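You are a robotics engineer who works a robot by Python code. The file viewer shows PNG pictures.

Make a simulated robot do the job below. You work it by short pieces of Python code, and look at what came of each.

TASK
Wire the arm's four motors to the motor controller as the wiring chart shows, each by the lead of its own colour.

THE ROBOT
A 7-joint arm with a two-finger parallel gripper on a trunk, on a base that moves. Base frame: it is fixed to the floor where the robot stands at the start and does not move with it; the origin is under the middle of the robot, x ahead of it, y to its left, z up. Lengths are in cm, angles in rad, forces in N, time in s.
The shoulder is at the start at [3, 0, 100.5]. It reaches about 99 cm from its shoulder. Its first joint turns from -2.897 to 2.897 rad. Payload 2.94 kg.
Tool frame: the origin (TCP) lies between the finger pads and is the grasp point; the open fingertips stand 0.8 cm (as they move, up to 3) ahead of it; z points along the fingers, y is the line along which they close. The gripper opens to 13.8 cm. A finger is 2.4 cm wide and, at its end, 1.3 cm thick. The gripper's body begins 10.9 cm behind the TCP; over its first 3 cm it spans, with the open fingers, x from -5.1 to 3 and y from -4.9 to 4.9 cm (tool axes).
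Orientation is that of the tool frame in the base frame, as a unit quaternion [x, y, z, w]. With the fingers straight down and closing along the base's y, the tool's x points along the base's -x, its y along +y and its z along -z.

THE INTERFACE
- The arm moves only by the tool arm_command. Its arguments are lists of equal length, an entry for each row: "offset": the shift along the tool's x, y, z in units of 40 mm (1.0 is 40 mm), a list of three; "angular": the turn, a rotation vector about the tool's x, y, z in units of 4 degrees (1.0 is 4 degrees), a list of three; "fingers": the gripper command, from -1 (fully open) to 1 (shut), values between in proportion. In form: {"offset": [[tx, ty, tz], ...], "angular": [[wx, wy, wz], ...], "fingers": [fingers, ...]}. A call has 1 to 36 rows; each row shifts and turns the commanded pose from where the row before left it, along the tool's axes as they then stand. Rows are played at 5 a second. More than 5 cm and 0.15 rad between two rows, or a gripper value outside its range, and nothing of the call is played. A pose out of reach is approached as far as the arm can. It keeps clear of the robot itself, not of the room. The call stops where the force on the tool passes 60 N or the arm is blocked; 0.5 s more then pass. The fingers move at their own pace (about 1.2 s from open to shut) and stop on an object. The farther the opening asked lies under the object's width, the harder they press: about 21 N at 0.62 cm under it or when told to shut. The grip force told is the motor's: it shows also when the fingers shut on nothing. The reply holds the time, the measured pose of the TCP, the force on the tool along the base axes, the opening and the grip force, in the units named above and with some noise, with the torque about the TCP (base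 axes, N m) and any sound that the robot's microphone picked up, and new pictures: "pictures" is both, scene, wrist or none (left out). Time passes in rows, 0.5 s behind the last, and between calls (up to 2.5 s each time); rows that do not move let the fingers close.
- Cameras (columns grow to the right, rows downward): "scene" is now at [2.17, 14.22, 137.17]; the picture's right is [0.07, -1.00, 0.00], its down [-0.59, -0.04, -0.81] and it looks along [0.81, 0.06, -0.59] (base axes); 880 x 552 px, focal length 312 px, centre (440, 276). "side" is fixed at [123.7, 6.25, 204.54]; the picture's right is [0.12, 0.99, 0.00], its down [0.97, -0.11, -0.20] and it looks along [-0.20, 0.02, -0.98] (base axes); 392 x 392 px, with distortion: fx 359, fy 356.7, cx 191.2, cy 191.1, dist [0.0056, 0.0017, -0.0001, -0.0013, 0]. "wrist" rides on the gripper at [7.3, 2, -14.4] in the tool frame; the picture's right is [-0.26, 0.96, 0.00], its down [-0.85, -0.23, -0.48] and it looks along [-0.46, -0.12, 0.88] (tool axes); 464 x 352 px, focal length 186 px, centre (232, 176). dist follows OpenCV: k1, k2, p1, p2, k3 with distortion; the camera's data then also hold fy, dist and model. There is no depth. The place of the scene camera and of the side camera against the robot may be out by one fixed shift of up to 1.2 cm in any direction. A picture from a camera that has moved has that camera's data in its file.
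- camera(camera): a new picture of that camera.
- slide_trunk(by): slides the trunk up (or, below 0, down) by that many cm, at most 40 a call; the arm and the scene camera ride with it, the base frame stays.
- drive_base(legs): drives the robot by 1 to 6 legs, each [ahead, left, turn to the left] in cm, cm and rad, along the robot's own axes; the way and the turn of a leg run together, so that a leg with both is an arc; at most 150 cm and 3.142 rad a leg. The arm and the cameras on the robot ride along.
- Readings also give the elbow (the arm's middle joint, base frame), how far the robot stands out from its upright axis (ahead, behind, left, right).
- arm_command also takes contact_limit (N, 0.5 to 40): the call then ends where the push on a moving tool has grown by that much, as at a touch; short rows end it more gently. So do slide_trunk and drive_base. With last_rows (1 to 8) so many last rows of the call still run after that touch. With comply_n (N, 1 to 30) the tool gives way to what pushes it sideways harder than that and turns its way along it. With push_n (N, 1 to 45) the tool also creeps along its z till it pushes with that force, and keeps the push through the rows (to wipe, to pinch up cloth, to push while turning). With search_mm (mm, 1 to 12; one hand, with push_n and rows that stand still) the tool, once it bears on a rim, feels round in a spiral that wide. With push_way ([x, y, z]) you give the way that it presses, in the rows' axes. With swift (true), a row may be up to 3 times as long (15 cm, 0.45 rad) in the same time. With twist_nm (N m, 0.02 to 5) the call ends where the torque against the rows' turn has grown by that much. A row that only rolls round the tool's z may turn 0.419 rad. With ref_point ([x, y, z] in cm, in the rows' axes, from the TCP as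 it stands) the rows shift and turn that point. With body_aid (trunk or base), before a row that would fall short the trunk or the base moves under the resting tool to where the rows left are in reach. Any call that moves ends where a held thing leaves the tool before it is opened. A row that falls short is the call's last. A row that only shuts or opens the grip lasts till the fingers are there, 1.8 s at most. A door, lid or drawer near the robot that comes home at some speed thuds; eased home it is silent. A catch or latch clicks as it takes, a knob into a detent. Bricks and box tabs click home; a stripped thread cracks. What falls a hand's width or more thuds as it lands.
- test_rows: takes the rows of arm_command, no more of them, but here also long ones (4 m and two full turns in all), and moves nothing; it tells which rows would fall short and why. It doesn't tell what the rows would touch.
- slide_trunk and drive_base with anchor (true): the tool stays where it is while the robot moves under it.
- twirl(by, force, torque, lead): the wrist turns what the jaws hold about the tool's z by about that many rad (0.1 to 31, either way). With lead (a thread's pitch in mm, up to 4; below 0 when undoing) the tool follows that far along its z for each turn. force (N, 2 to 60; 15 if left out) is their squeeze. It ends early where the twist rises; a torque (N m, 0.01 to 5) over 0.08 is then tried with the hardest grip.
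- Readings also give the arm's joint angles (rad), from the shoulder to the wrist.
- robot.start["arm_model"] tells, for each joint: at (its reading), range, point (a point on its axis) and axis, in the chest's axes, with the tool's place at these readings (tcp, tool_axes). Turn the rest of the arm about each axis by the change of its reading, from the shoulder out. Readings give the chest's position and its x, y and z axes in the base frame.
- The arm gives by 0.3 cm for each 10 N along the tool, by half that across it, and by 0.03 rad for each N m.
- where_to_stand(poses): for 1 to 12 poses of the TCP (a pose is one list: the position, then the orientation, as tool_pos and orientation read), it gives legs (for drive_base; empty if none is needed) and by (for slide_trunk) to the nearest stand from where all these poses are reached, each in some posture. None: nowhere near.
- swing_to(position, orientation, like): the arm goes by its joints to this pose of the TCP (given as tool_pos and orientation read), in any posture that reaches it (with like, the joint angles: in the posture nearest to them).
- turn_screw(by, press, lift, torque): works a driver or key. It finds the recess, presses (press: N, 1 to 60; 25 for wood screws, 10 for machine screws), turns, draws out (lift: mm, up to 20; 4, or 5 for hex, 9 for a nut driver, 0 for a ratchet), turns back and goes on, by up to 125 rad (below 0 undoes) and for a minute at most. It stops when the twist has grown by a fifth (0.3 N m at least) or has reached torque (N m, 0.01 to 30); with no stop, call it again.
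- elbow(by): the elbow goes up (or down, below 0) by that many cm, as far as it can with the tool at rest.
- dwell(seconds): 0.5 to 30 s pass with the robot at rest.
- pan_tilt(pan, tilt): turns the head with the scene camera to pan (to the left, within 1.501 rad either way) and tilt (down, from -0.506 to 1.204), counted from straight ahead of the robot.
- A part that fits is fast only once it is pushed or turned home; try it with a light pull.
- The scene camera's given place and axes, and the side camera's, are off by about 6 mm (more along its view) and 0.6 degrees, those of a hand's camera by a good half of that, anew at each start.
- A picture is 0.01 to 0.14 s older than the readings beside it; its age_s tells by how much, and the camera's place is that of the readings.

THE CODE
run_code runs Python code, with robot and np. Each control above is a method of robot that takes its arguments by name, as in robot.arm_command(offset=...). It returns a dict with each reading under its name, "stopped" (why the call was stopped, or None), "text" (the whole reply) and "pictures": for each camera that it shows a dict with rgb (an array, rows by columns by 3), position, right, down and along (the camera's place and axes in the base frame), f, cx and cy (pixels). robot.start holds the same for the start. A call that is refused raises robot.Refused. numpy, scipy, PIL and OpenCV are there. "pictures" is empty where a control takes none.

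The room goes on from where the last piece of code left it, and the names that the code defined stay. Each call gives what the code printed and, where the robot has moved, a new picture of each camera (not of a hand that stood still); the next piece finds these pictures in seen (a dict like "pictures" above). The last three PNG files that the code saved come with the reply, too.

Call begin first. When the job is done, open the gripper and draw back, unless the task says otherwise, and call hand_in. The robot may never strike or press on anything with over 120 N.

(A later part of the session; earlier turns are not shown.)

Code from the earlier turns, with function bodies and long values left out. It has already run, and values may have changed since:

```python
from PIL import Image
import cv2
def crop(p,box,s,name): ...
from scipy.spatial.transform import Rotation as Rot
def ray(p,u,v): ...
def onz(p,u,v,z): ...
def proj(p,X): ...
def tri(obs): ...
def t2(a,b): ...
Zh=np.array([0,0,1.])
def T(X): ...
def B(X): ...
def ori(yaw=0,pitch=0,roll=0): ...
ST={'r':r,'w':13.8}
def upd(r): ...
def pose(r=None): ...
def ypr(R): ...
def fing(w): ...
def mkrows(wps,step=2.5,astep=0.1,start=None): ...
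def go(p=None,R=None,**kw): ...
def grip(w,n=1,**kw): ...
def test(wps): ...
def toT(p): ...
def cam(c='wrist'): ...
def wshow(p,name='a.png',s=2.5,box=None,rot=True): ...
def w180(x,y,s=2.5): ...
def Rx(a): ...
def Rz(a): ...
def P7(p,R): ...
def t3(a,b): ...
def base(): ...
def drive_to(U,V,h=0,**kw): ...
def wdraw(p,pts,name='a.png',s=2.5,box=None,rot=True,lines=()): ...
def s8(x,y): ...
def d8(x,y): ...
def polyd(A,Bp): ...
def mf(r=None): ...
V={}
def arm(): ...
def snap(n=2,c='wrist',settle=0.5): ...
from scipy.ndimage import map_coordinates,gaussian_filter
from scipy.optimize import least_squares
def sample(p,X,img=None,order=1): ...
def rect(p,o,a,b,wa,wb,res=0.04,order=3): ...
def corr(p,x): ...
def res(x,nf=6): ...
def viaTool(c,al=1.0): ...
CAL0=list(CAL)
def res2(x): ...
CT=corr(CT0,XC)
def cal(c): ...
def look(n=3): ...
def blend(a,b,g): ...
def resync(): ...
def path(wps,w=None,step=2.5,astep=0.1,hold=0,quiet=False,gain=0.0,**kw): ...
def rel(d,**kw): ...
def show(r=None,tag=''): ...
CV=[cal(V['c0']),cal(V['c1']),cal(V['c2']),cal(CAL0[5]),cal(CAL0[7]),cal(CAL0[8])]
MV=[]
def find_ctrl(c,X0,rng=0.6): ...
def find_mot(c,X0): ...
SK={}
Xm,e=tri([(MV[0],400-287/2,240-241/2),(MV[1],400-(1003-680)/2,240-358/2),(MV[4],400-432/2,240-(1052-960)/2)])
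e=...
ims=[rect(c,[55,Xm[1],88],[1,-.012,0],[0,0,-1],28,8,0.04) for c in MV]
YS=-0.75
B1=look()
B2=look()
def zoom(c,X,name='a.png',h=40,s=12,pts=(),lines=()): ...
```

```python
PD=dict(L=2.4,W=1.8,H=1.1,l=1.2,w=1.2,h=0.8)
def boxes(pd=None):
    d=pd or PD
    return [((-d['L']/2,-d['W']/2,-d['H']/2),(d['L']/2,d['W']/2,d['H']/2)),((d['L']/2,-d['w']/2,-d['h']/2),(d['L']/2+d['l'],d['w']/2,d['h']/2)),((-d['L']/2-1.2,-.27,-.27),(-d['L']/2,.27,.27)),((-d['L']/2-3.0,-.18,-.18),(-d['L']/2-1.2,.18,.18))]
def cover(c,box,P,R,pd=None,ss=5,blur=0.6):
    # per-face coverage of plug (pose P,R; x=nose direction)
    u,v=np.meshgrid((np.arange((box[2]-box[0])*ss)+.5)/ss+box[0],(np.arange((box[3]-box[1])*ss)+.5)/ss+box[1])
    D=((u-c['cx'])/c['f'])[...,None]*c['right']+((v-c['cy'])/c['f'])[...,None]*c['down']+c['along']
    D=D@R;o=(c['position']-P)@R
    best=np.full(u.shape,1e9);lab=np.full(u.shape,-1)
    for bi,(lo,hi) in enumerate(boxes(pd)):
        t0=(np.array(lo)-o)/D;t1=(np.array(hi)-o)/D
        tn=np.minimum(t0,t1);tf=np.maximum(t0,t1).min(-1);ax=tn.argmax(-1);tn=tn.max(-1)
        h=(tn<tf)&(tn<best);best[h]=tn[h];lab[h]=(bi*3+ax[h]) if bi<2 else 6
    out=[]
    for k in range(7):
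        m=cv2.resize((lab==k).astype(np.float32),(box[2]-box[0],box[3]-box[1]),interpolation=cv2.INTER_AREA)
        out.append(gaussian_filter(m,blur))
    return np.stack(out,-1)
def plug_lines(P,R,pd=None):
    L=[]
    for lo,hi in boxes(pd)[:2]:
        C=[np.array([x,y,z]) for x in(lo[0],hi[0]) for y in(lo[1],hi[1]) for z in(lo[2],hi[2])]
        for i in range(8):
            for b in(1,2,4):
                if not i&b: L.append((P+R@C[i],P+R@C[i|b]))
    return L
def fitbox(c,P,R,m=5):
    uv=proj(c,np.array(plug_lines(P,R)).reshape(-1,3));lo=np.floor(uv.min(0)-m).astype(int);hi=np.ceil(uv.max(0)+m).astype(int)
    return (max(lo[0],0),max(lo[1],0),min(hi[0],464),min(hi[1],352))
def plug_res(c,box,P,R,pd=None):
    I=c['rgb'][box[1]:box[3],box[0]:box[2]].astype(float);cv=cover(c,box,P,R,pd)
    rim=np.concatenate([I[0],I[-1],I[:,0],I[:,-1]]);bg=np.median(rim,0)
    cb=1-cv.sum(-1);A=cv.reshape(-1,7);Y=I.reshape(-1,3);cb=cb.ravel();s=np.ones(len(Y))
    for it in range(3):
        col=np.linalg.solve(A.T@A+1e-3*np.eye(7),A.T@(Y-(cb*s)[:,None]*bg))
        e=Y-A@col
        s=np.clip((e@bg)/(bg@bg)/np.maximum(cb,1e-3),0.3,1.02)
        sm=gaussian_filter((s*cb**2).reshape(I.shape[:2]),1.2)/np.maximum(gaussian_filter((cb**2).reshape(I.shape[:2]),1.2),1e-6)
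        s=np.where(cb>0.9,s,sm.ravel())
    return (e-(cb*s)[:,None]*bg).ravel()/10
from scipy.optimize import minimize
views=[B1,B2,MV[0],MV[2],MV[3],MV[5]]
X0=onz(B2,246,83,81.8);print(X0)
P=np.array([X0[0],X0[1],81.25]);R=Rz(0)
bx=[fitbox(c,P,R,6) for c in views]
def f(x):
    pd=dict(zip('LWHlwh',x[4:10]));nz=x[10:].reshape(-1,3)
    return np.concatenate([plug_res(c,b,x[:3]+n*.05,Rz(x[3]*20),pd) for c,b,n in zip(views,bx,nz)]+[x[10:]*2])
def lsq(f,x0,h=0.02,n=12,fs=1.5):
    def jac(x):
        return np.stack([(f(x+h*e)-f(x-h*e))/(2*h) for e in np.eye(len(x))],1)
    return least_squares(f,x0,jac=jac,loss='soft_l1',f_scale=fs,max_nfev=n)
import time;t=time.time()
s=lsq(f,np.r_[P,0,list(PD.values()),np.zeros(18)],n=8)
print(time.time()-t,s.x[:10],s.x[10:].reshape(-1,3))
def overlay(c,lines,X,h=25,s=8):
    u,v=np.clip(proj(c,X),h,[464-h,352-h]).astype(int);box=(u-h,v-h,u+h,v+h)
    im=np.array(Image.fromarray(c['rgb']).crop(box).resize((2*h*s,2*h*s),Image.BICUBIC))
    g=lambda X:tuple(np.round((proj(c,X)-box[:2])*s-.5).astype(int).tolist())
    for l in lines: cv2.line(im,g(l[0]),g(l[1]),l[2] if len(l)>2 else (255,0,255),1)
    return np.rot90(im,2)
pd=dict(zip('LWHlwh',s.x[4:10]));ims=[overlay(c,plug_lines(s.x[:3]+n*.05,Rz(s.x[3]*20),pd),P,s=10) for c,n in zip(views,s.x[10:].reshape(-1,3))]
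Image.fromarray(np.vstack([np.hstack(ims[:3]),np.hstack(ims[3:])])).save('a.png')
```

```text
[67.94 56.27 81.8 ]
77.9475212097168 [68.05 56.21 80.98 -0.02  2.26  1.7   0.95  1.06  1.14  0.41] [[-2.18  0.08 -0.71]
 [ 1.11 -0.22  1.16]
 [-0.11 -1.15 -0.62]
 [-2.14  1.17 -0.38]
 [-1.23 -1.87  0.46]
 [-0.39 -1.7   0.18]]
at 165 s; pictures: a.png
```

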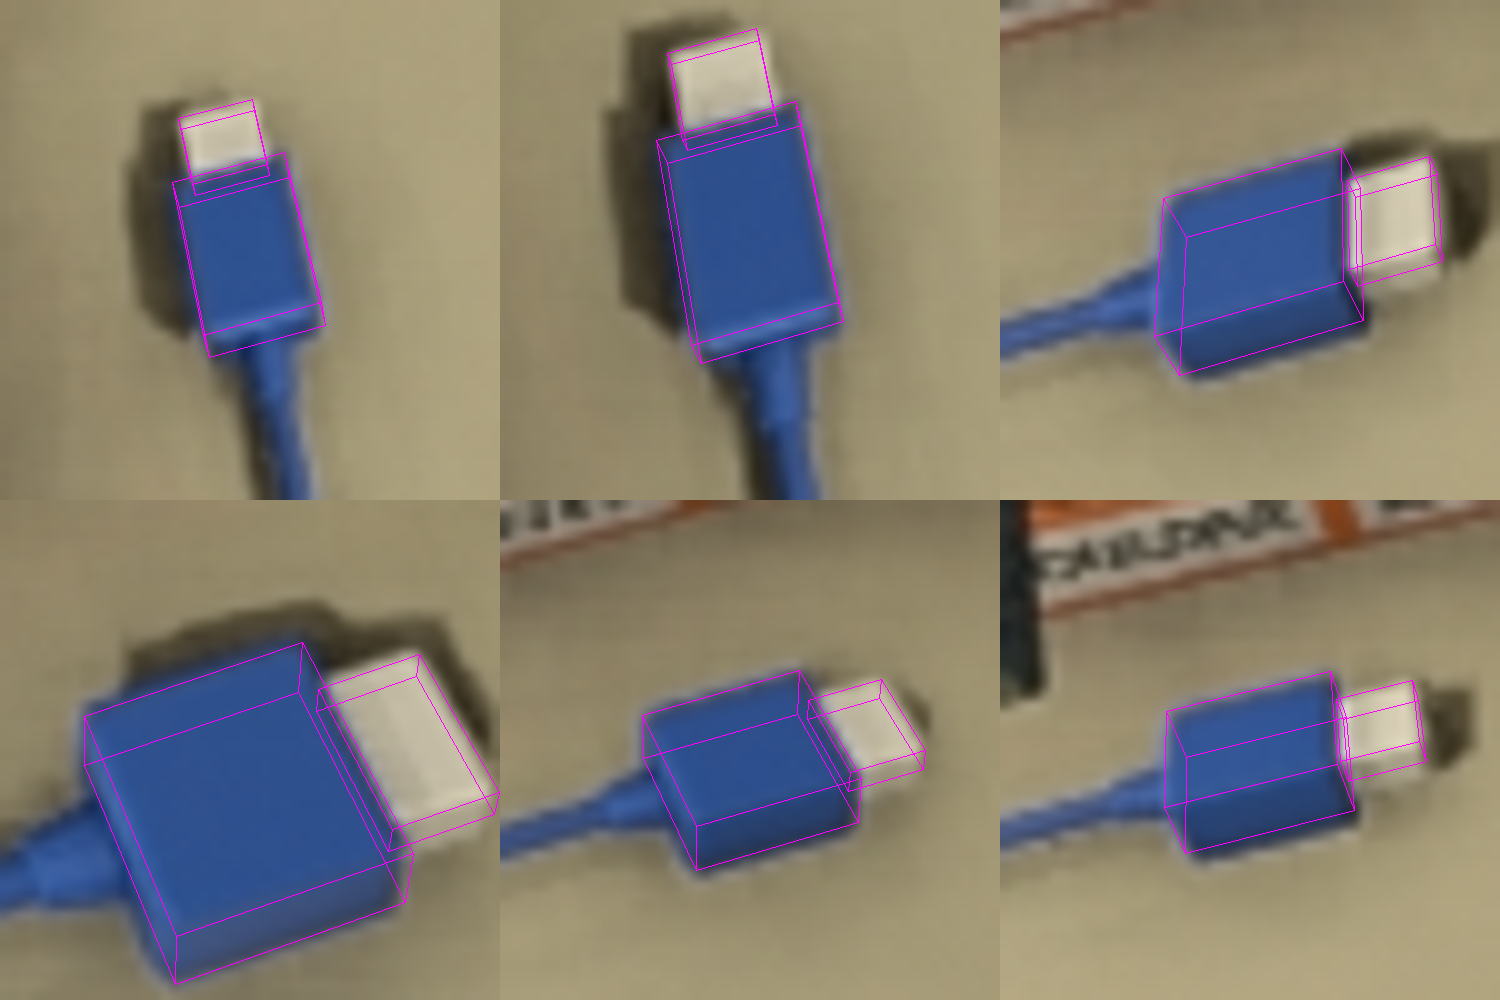

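```python
PD=dict(L=2.25,W=1.7,H=1.1,l=1.1,w=1.15,h=0.7)
PIT=10
def tool_now():
    c=look(1);return c['tool']
def fine(p,R,n=2,g=0.6,**kw):
    p=np.array(p,float)
    go(p,R,quiet=True,**kw)
    kw.pop('w',None)
    for i in range(n):
        if ST['r']['stopped']: return
        m=tool_now();ST['cmd']=blend(ST['cmd'],m,g);go(p,R,quiet=True,**kw)
    m=tool_now();print('fine err',m[0]-p,np.degrees(Rot.from_matrix(m[1]@R.T).as_rotvec()))
    return m
fine([80,50,85],ori(-90,PIT),w=2.7)
for i in range(16):
    rel([0,0,-0.3 if pose()[0][2]>84.2 else -0.1],hold=3,quiet=True,contact_limit=6);print(ST['cmd'][0],pose()[0],mf())
    if mf()[2]>2.5 or ST['r']['stopped']: break
print(tool_now()[0])
rel([0,0,3])
```

```text
fine err [ 0.02 -0.08  0.03] [0.1  0.19 0.23]
[80.  50.  84.7] [79.9  49.95 84.71] [0.43 0.02 0.04]
[80.  50.  84.4] [79.91 50.04 84.39] [-0.08 -0.01  0.06]
[80.  50.  84.1] [79.84 49.96 84.18] [-0.08  0.09 -0.13]
[80. 50. 84.] [79.84 49.96 84.18] [-0.15 -0.27  0.23]
[80.  50.  83.9] [79.78 50.   83.85] [-0.1   0.22 -0.21]
[80.  50.  83.8] [79.93 49.96 83.68] [ 0.22 -0.18  0.04]
[80.  50.  83.7] [79.92 50.11 83.67] [ 0.13 -0.06 -0.26]
[80.  50.  83.6] [80.07 49.97 83.56] [0.08 0.04 0.24]
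[80.  50.  83.5] [79.99 50.1  83.46] [0.26 0.17 0.06]
[80.  50.  83.4] [80.   49.93 83.36] [-0.19  0.12  0.08]
[80.  50.  83.3] [79.82 50.01 83.32] [-0.08  0.45  0.32]
[80.  50.  83.2] [79.82 50.01 83.32] [ 0.01 -0.12  2.23]
[80.  50.  83.1] [79.82 50.01 83.31] [2.02 0.18 4.95]
[79.9  50.1  83.29]
 t 183.8 p [79.89 49.85 86.2 ] ypr [-89.78   9.84   0.16] F [0.44 0.07 0.4 ] M [-0.03  0.   -0.02] open 2.72 gf 0.1 stop None
    err [-0.11 -0.15  0.1 ] [0.16 0.16 0.25]
at 184 s; pictures: scene, wrist, side
```

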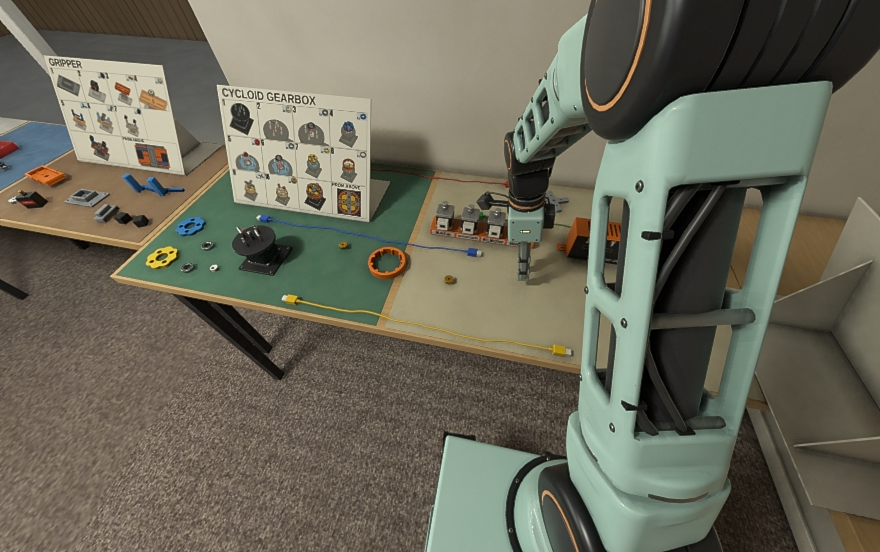

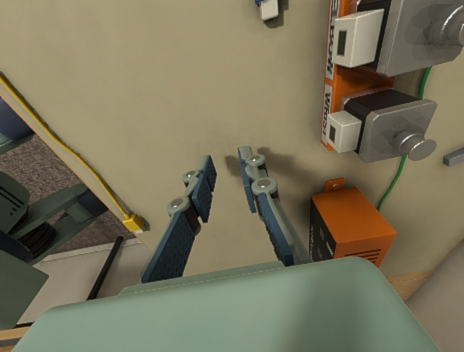

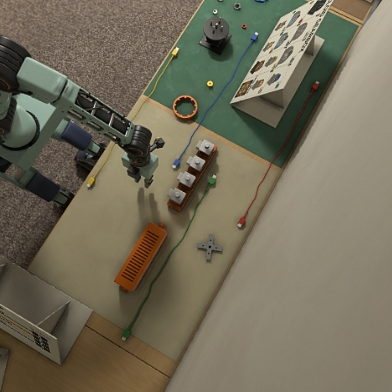

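```python
ZP=80.92;ZG=83.43
def grasp_pose(C,ang,back=0.95,side=0):
    # ang: direction of nose, degrees ccw from +U
    a=np.array([np.cos(np.radians(ang)),np.sin(np.radians(ang)),0]);s=np.cross([0,0,1],a)
    p=np.array([C[0],C[1],ZG])-back*a+side*s
    return p,ori(ang-90,PIT)
def fit_plug(c,C,ang,z=ZP,name='a.png',free_z=False):
    P=np.array([C[0],C[1],z]);b=fitbox(c,P,Rz(ang),6)
    f=lambda x:plug_res(c,b,np.array([x[0],x[1],z]),Rz(x[2]*20))
    s=lsq(f,np.r_[P[:2],ang/20],n=10)
    P=np.array([s.x[0],s.x[1],z]);ang=s.x[2]*20
    if name: Image.fromarray(overlay(c,plug_lines(P,Rz(ang)),P,h=35,s=10)).save(name)
    print('plug',P,round(ang,1));return P,ang
C,ang=np.array([68.0,56.2,ZP]),-0.5
p,R=grasp_pose(C,ang,side=-0.2)
go([76,52,92],R,quiet=True);fine(p+[0,0,7],R,n=1)
c=look();C,ang=fit_plug(c,C,ang)
p,R=grasp_pose(C,ang,side=-0.2)
fine(p+[0,0,1.8],R,n=1,step=0.6,contact_limit=4)
c=look();wshow(c,'b.png',s=5,box=(150,80,330,240))
```

```text
fine err [0.01 0.12 0.06] [-0.03  0.15  0.08]
plug [67.99 56.26 80.92] -1.3
fine err [-0.09 -0.03 -0.09] [-0.08  0.12 -0.07]
at 193 s; pictures: scene, wrist, side, a.png, b.png
```

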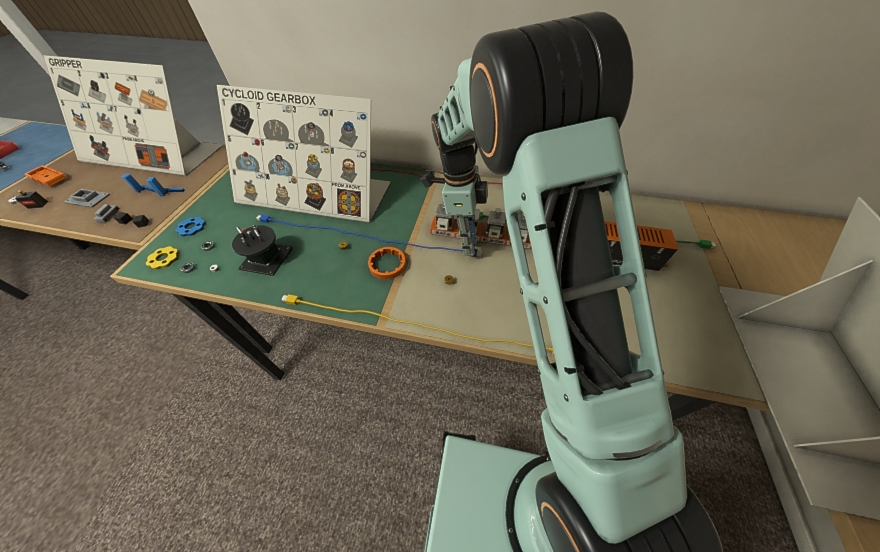

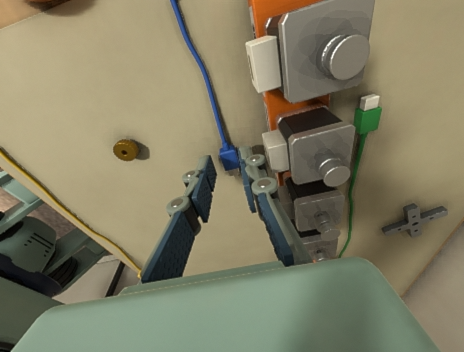

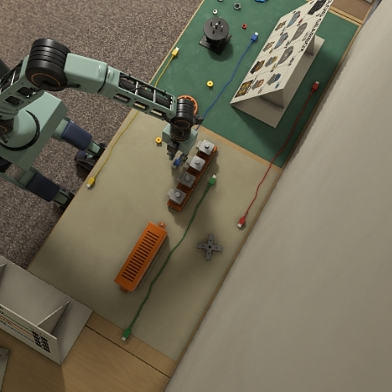

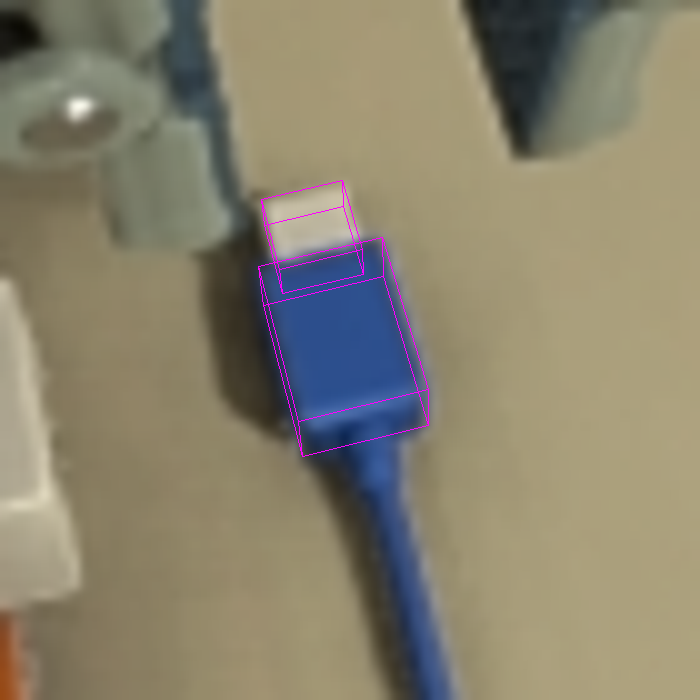

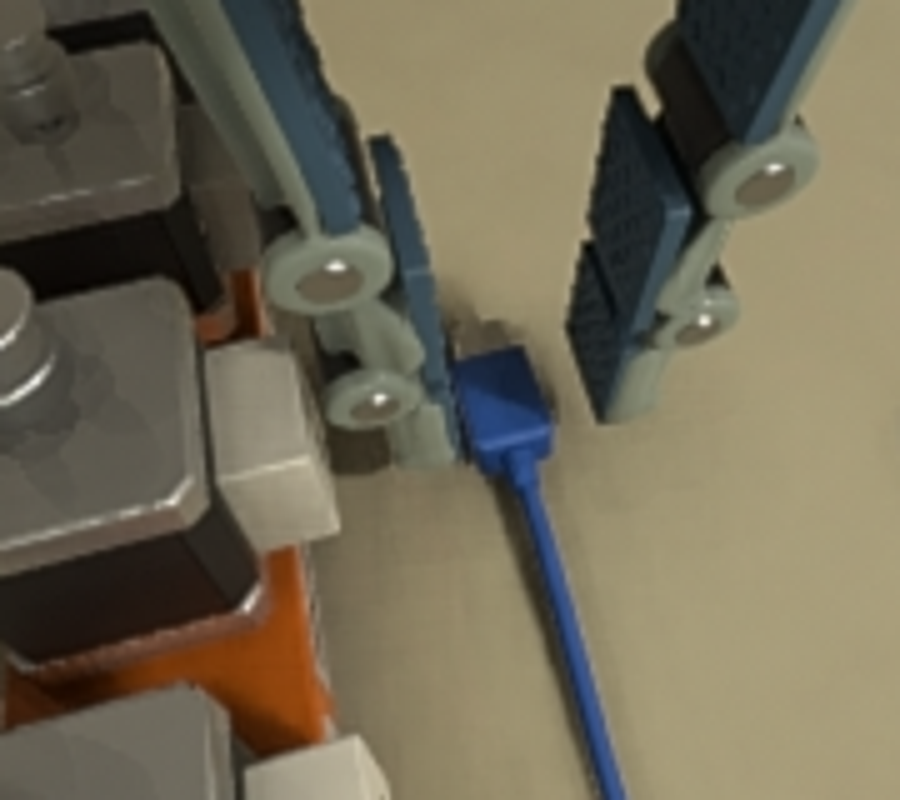

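```python
m=fine(p,R,n=1,step=0.4,contact_limit=4)
print(ST['r']['stopped'],T(ST['r']['force']))
if not ST['r']['stopped']:
    c0=look()
    grip(1.9,n=2);grip(0,n=4)
    c1=look()
    pt,Rt=c1['tool']
    PIN=Rt.T@(np.array([C[0],C[1],ZP])-pt);PIN[1]=0;RIN=ori(-90,PIT).T@Rz(0)
    print('plug in tool',PIN)
    rel([0,-1.5,3],step=0.6)
    c2=look()
    def inhand(c,PIN=None,RIN_=None):
        pt,Rt=c['tool'];return pt+Rt@(globals()['PIN'] if PIN is None else PIN),Rt@(RIN if RIN_ is None else RIN_)
    ims=[overlay(c,plug_lines(*inhand(c)),inhand(c)[0],h=25,s=12) for c in(c0,c1,c2)]
    Image.fromarray(np.hstack(ims)).save('a.png')
```

```text
fine err [ 0.03 -0.01 -0.11] [-0.05  0.06 -0.08]
None [-0.36 -0.01  0.6 ]
 t 196.9 p [67.02 56.03 83.27] ypr [-91.32   9.98  -0.14] Fm [ 0.27 -0.15  0.03] M [ 0.03  0.03 -0.03] open 1.91 gf 0.0 stop None
 t 198.1 p [67.02 56.03 83.26] ypr [-91.32   9.98  -0.14] Fm [-0.11 -0.02 -0.08] M [0.04 0.   0.  ] open 1.71 gf 21.4 stop None
plug in tool [-0.5   0.    2.51]
 t 200.2 p [66.97 54.52 86.58] ypr [-91.33   9.94  -0.03] F [ 0.17 -0.74 -0.1 ] M [ 0.02 -0.01  0.  ] open 1.71 gf 20.9 stop None
    err [-0.07 -0.05  0.15] [-0.03  0.06 -0.07]
at 201 s; pictures: scene, wrist, side, a.png
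```

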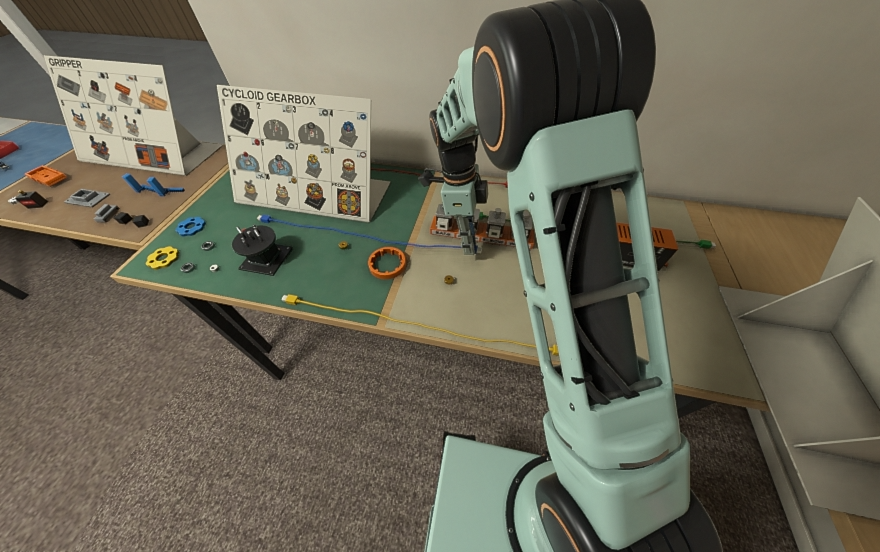

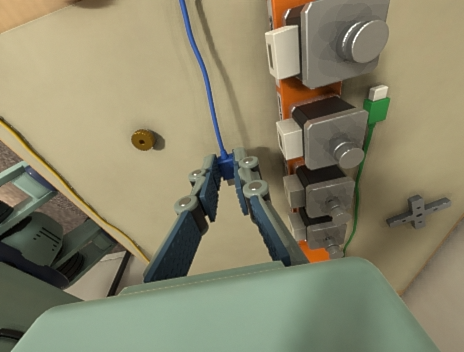

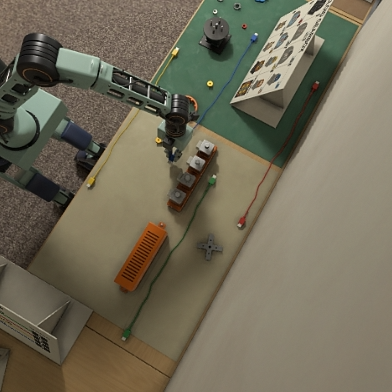

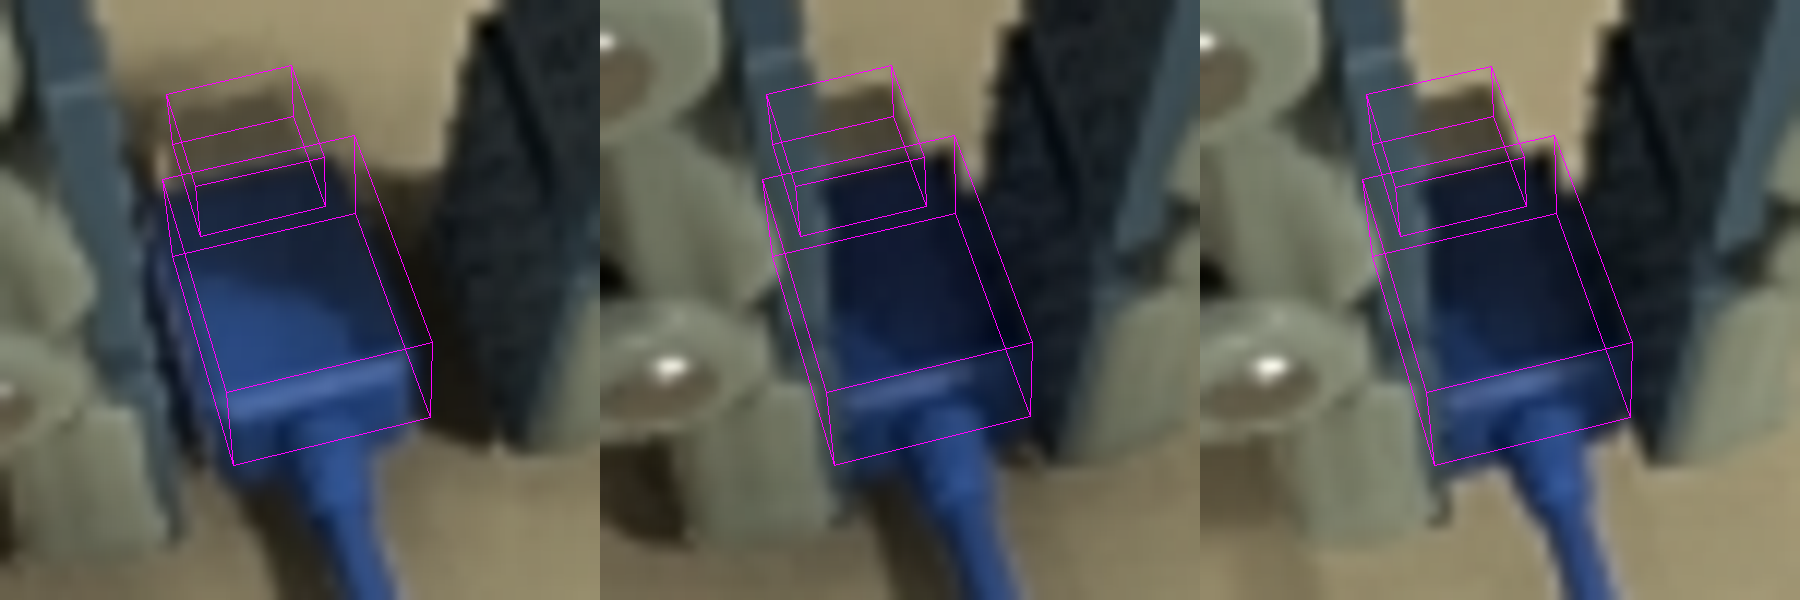

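```python
PIN=np.array([-0.41,0,2.61])
RS=ori(YS,PIT)
AX=Rz(YS)@np.array([0,1.,0]);LAT=Rz(YS)@np.array([1.,0,0])
for n in SK: SK[n][2]=84.62
def ins_pose(n,gap,du=0,dz=0):
    # gap: nose tip to socket face
    Cc=SK[n]-AX*(gap+PD['l']+PD['L']/2)+LAT*du+Zh*dz
    return Cc-RS@PIN
path([([97,54.5,87],ori(-90,PIT))],step=1.2)
Dm=cam('side')
path([([99.7,53,87.3],RS)],step=1.0,astep=0.07)
fine(ins_pose('Y',1.5),RS,n=1,step=0.6)
arm()
c=look()
def sock_lines(n,w=1.38,h=1.0):
    S=SK[n];C=[S+LAT*a*w/2+Zh*b*h/2 for a,b in((-1,-1),(1,-1),(1,1),(-1,1))]
    return [(C[i],C[(i+1)%4],(0,255,255)) for i in range(4)]
def insview(c,n,name='a.png'):
    P,R=inhand(c)
    L=plug_lines(P,R)
    for m in SK: L+=sock_lines(m)
    X=P+R[:,0]*2
    Image.fromarray(np.hstack([overlay(c,L,X,h=32,s=12),overlay(c,[],X,h=32,s=12)])).save(name)
insview(c,'Y')
crop(Dm,(100,0,300,250),4,'b.png')
```

```text
t 206.2 p [96.78 54.53 87.03] ypr [-89.89  10.19   0.17] F [-0.29  0.4   0.4 ] M [-0.   -0.03 -0.01] open 1.71 gf 21.4 stop None
    err [-0.22  0.03  0.03] [ 0.17 -0.19  0.14]
 t 211.3 p [99.59 52.89 87.43] ypr [-0.89 10.16 -0.2 ] F [0.65 0.47 0.2 ] M [-0.01  0.   -0.02] open 1.71 gf 20.8 stop None
    err [-0.11 -0.11  0.13] [ 0.16 -0.2  -0.18]
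fine err [-0.14 -0.03  0.03] [ 0.03 -0.08  0.13]
q [0.503, 0.469, 0.265, 1.855, -0.12, 0.663, -0.173] elbow [ 94.39  22.15 134.61] chest [ 86.16   2.06 104.27]
at 215 s; pictures: scene, wrist, side, a.png, b.png
```

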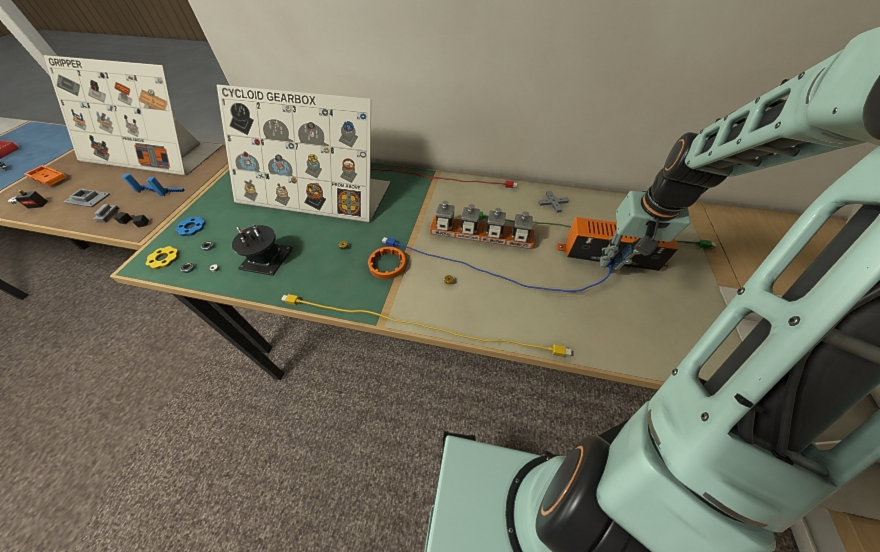

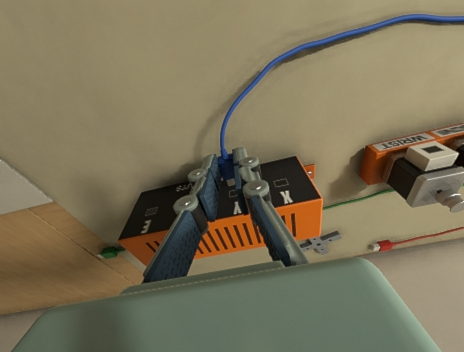

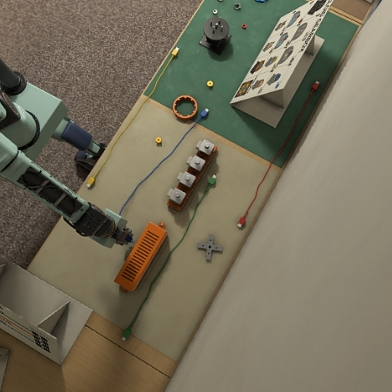

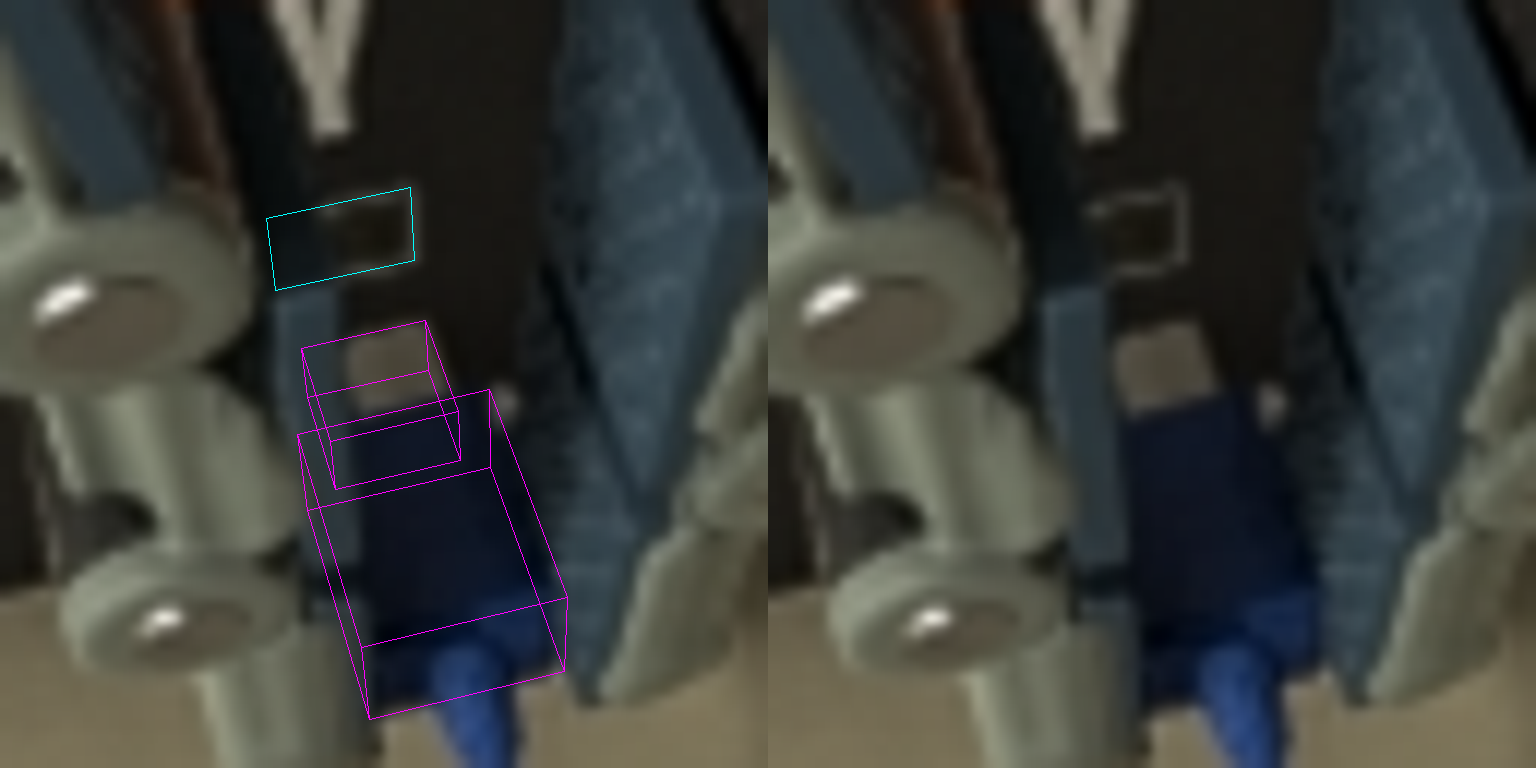

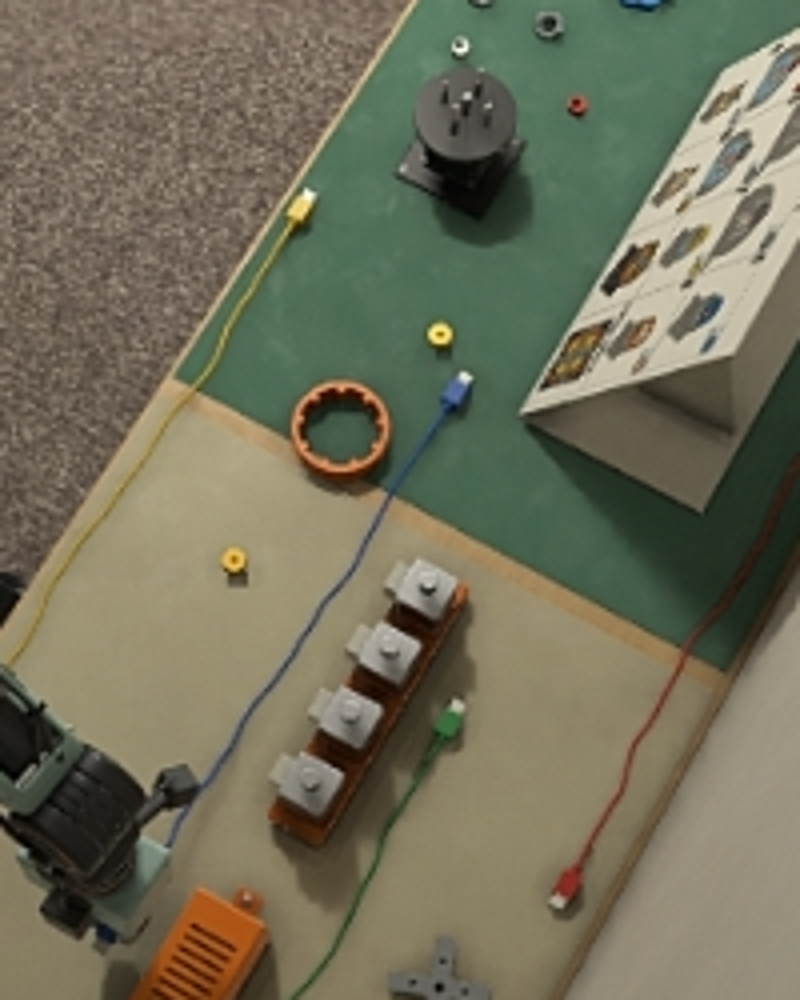

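```python
def gap_now(n,m=None):
    pt,Rt=m or pose();P=pt+Rt@PIN;Rp=Rt@RIN;tip=P+Rp[:,0]*(PD['L']/2+PD['l']);d=tip-SK[n]
    return np.array([d@LAT,-d@AX,d[2]])
m=fine(ins_pose('Y',0.3),RS,n=2,step=0.4,contact_limit=4);print(gap_now('Y',m))
c=look();insview(c,'Y','b.png')
for g in np.arange(0.1,-0.75,-0.15):
    go(ins_pose('Y',g),RS,hold=3,quiet=True,contact_limit=6);print(round(g,2),gap_now('Y'),mf() if 'mean force' in ST['r'] else T(ST['r']['force']),[l for l in ST['r']['text'].split('\n') if 'heard' in l])
    if ST['r']['stopped'] or mf()[1]<-4: break
c=look();insview(c,'Y');print(gap_now('Y',c['tool']))
```

```text
fine err [-0.03 -0.01  0.01] [ 0.06 -0.05  0.14]
[-0.03  0.31  0.02]
0.1 [ 0.03  0.29 -0.07] [ 0.07 -2.56  0.  ] []
-0.05 [ 0.01  0.28 -0.09] [ 0.6  -6.    0.56] []
[ 0.03  0.22 -0.04]
at 221 s; pictures: scene, wrist, side, b.png, a.png
```

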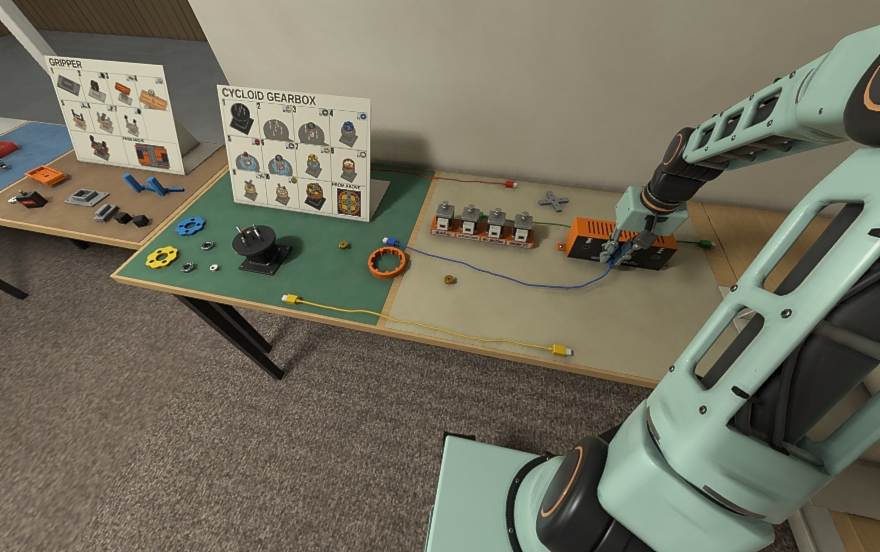

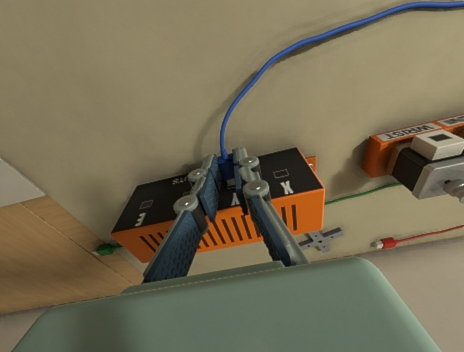

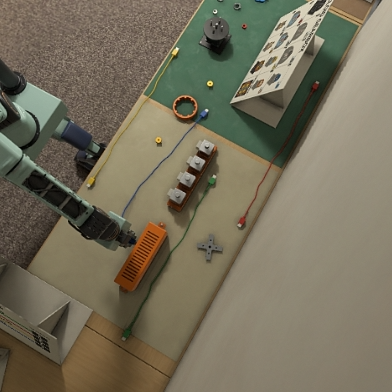

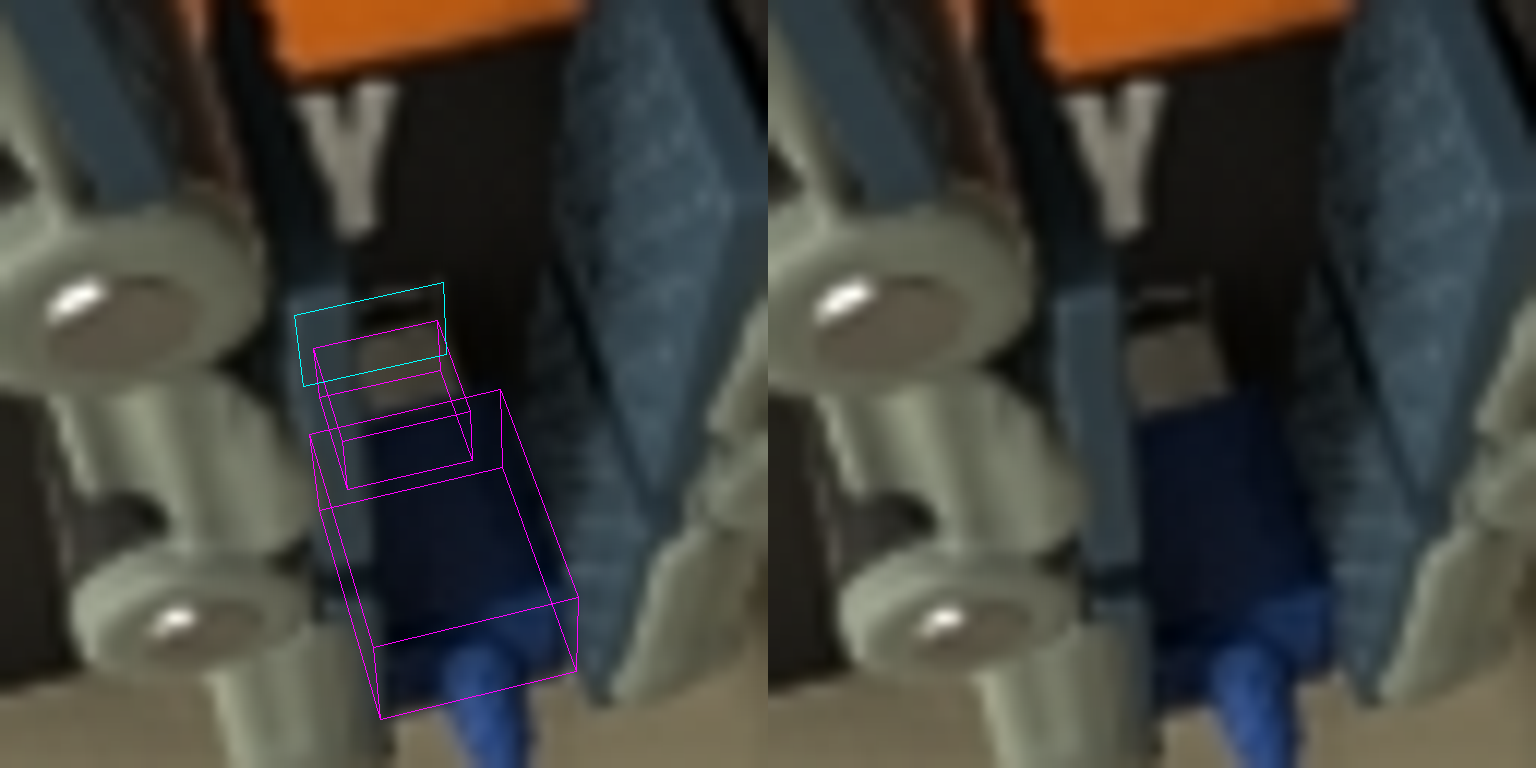

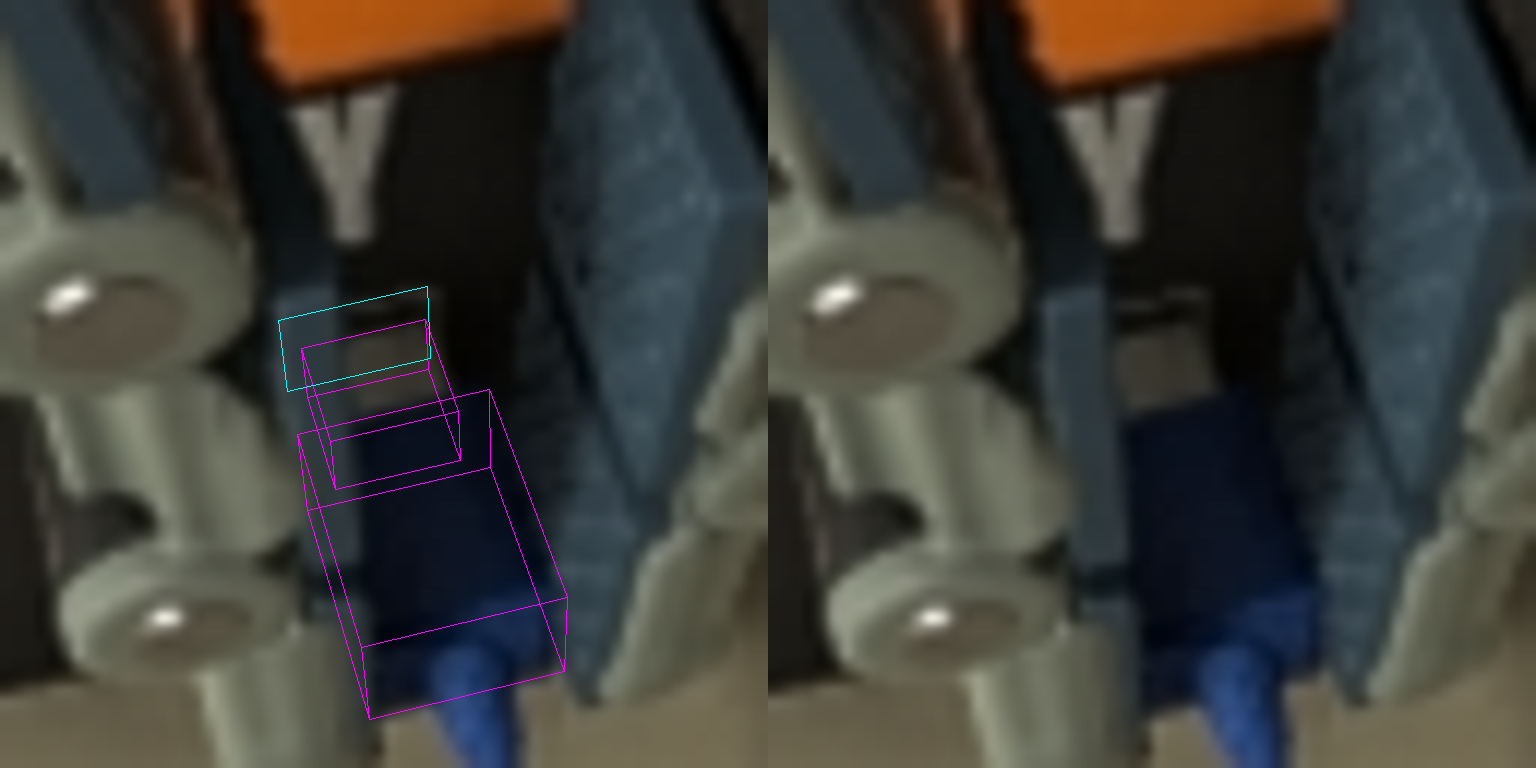

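```python
def heard(): return [l for l in ST['r']['text'].split('\n') if 'heard' in l]
def force(): return mf() if 'mean force' in ST['r'] else T(ST['r']['force'])
PIN=PIN+RS.T@(AX*0.2-Zh*0.25);print(PIN)
go(ins_pose('Y',0.5,dz=-0.25),RS,quiet=True)
go(ins_pose('Y',0.3),RS,quiet=True)
def feed(n,g0=0.1,g1=-0.75,st=0.15,fmax=4,du=0,dz=0):
    for g in np.arange(g0,g1,-st):
        go(ins_pose(n,g,du,dz),RS,hold=3,quiet=True);print(round(g,2),gap_now(n),force(),T(ST['r']['torque']),ST['r']['opening'],heard())
        if ST['r']['stopped'] or force()[1]<-fmax or heard(): break
    return g
feed('Y')
c=look();insview(c,'Y');print(gap_now('Y',c['tool']))
```

```text
[-0.56  0.    2.89]
0.1 [-0.12  0.11  0.02] [-0.12 -0.15 -0.03] [-0.01  0.01  0.  ] 1.71 []
-0.05 [-0.07  0.02  0.04] [ 0.16  0.15 -0.37] [ 0.02 -0.01  0.02] 1.71 []
-0.2 [ 0.   -0.25 -0.06] [-0.89 -2.09 -0.07] [-0.01  0.    0.04] 1.71 []
-0.35 [ 0.21 -0.25 -0.15] [-0.12 -3.23  2.17] [-0.03  0.01 -0.02] 1.71 []
-0.5 [ 0.06 -0.3  -0.05] [-0.97 -3.93  2.37] [-0.01  0.04  0.  ] 1.71 []
-0.65 [ 0.06 -0.31 -0.05] [-1.42 -4.62  2.45] [-0.04  0.04  0.01] 1.71 []
[ 0.02 -0.42 -0.  ]
at 228 s; pictures: scene, wrist, side, a.png
```

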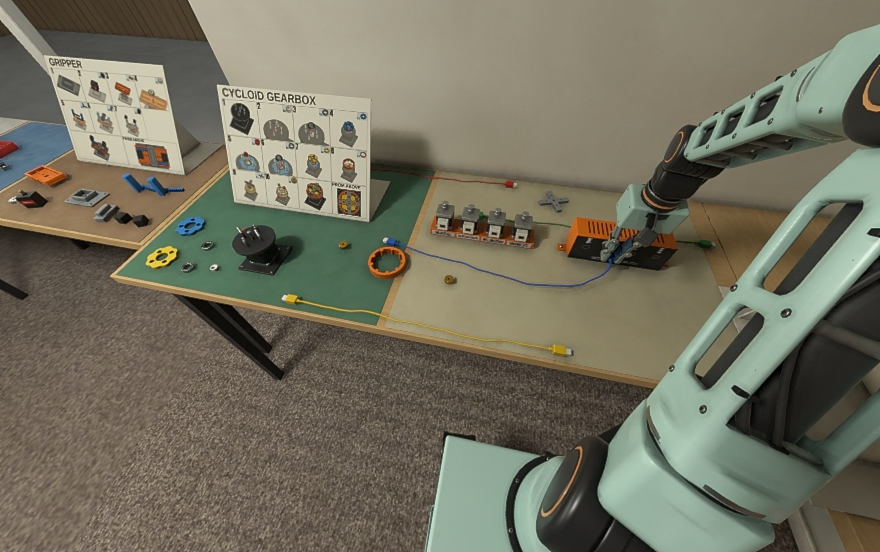

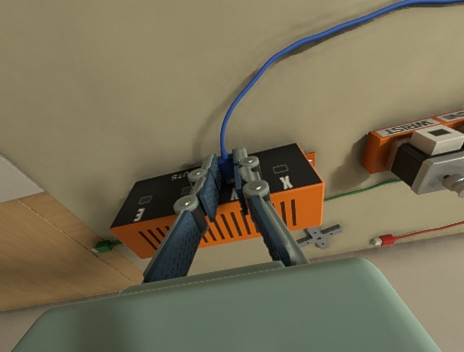

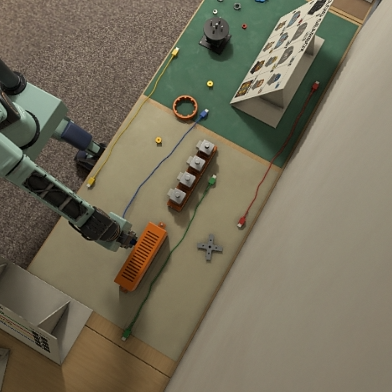

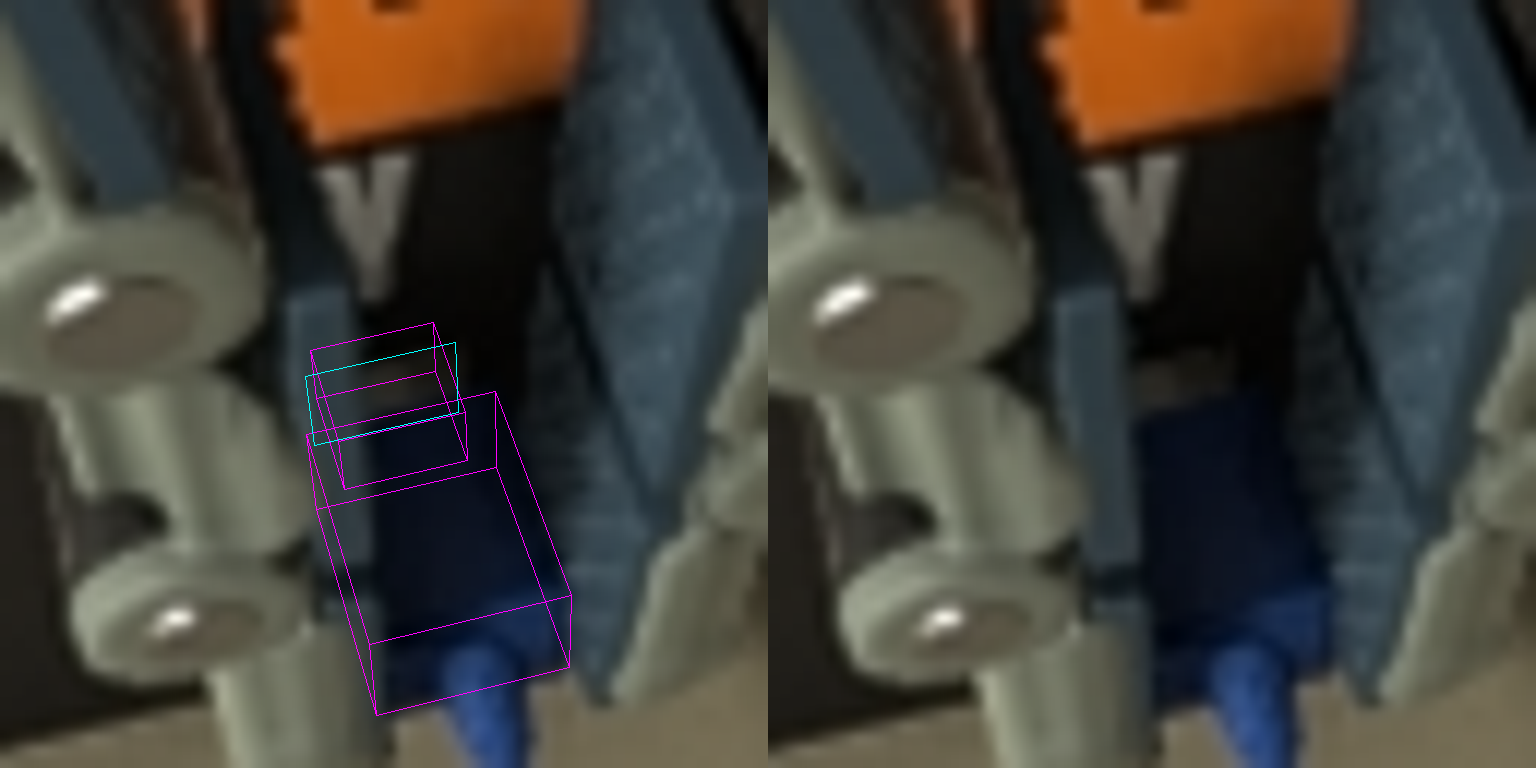

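```python
def home(n,fmax=14,st=0.15,nmax=14):
    for i in range(nmax):
        F=force();d=AX*st+LAT*np.clip(F@LAT*0.015,-.06,.06)+Zh*np.clip(F[2]*0.015,-.06,.06)
        rel(d,hold=3,quiet=True);print(i,gap_now(n),force(),T(ST['r']['torque']),ST['r']['opening'],heard())
        if ST['r']['stopped'] or force()[1]<-fmax or heard(): break
home('Y')
c=look();insview(c,'Y');print(gap_now('Y',c['tool']))
```

```text
0 [ 0.04 -0.54  0.03] [-1.34 -6.97  0.65] [-0.16  0.02 -0.01] 1.71 []
1 [ 0.02 -0.59  0.04] [-1.28 -8.5   0.81] [-0.19  0.04  0.02] 1.71 []
2 [-0.04 -0.73 -0.04] [ -0.01 -10.82   1.28] [-0.17  0.03  0.01] 1.71 []
3 [-0.04 -0.75 -0.05] [ -0.3  -12.     1.53] [-0.23  0.02  0.01] 1.71 []
4 [-0.07 -1.04  0.03] [-0.65 -9.18  0.93] [-0.19 -0.03  0.  ] 1.71 ['heard: snap']
[-0.08 -1.   -0.03]
at 233 s; pictures: scene, wrist, side, a.png
```

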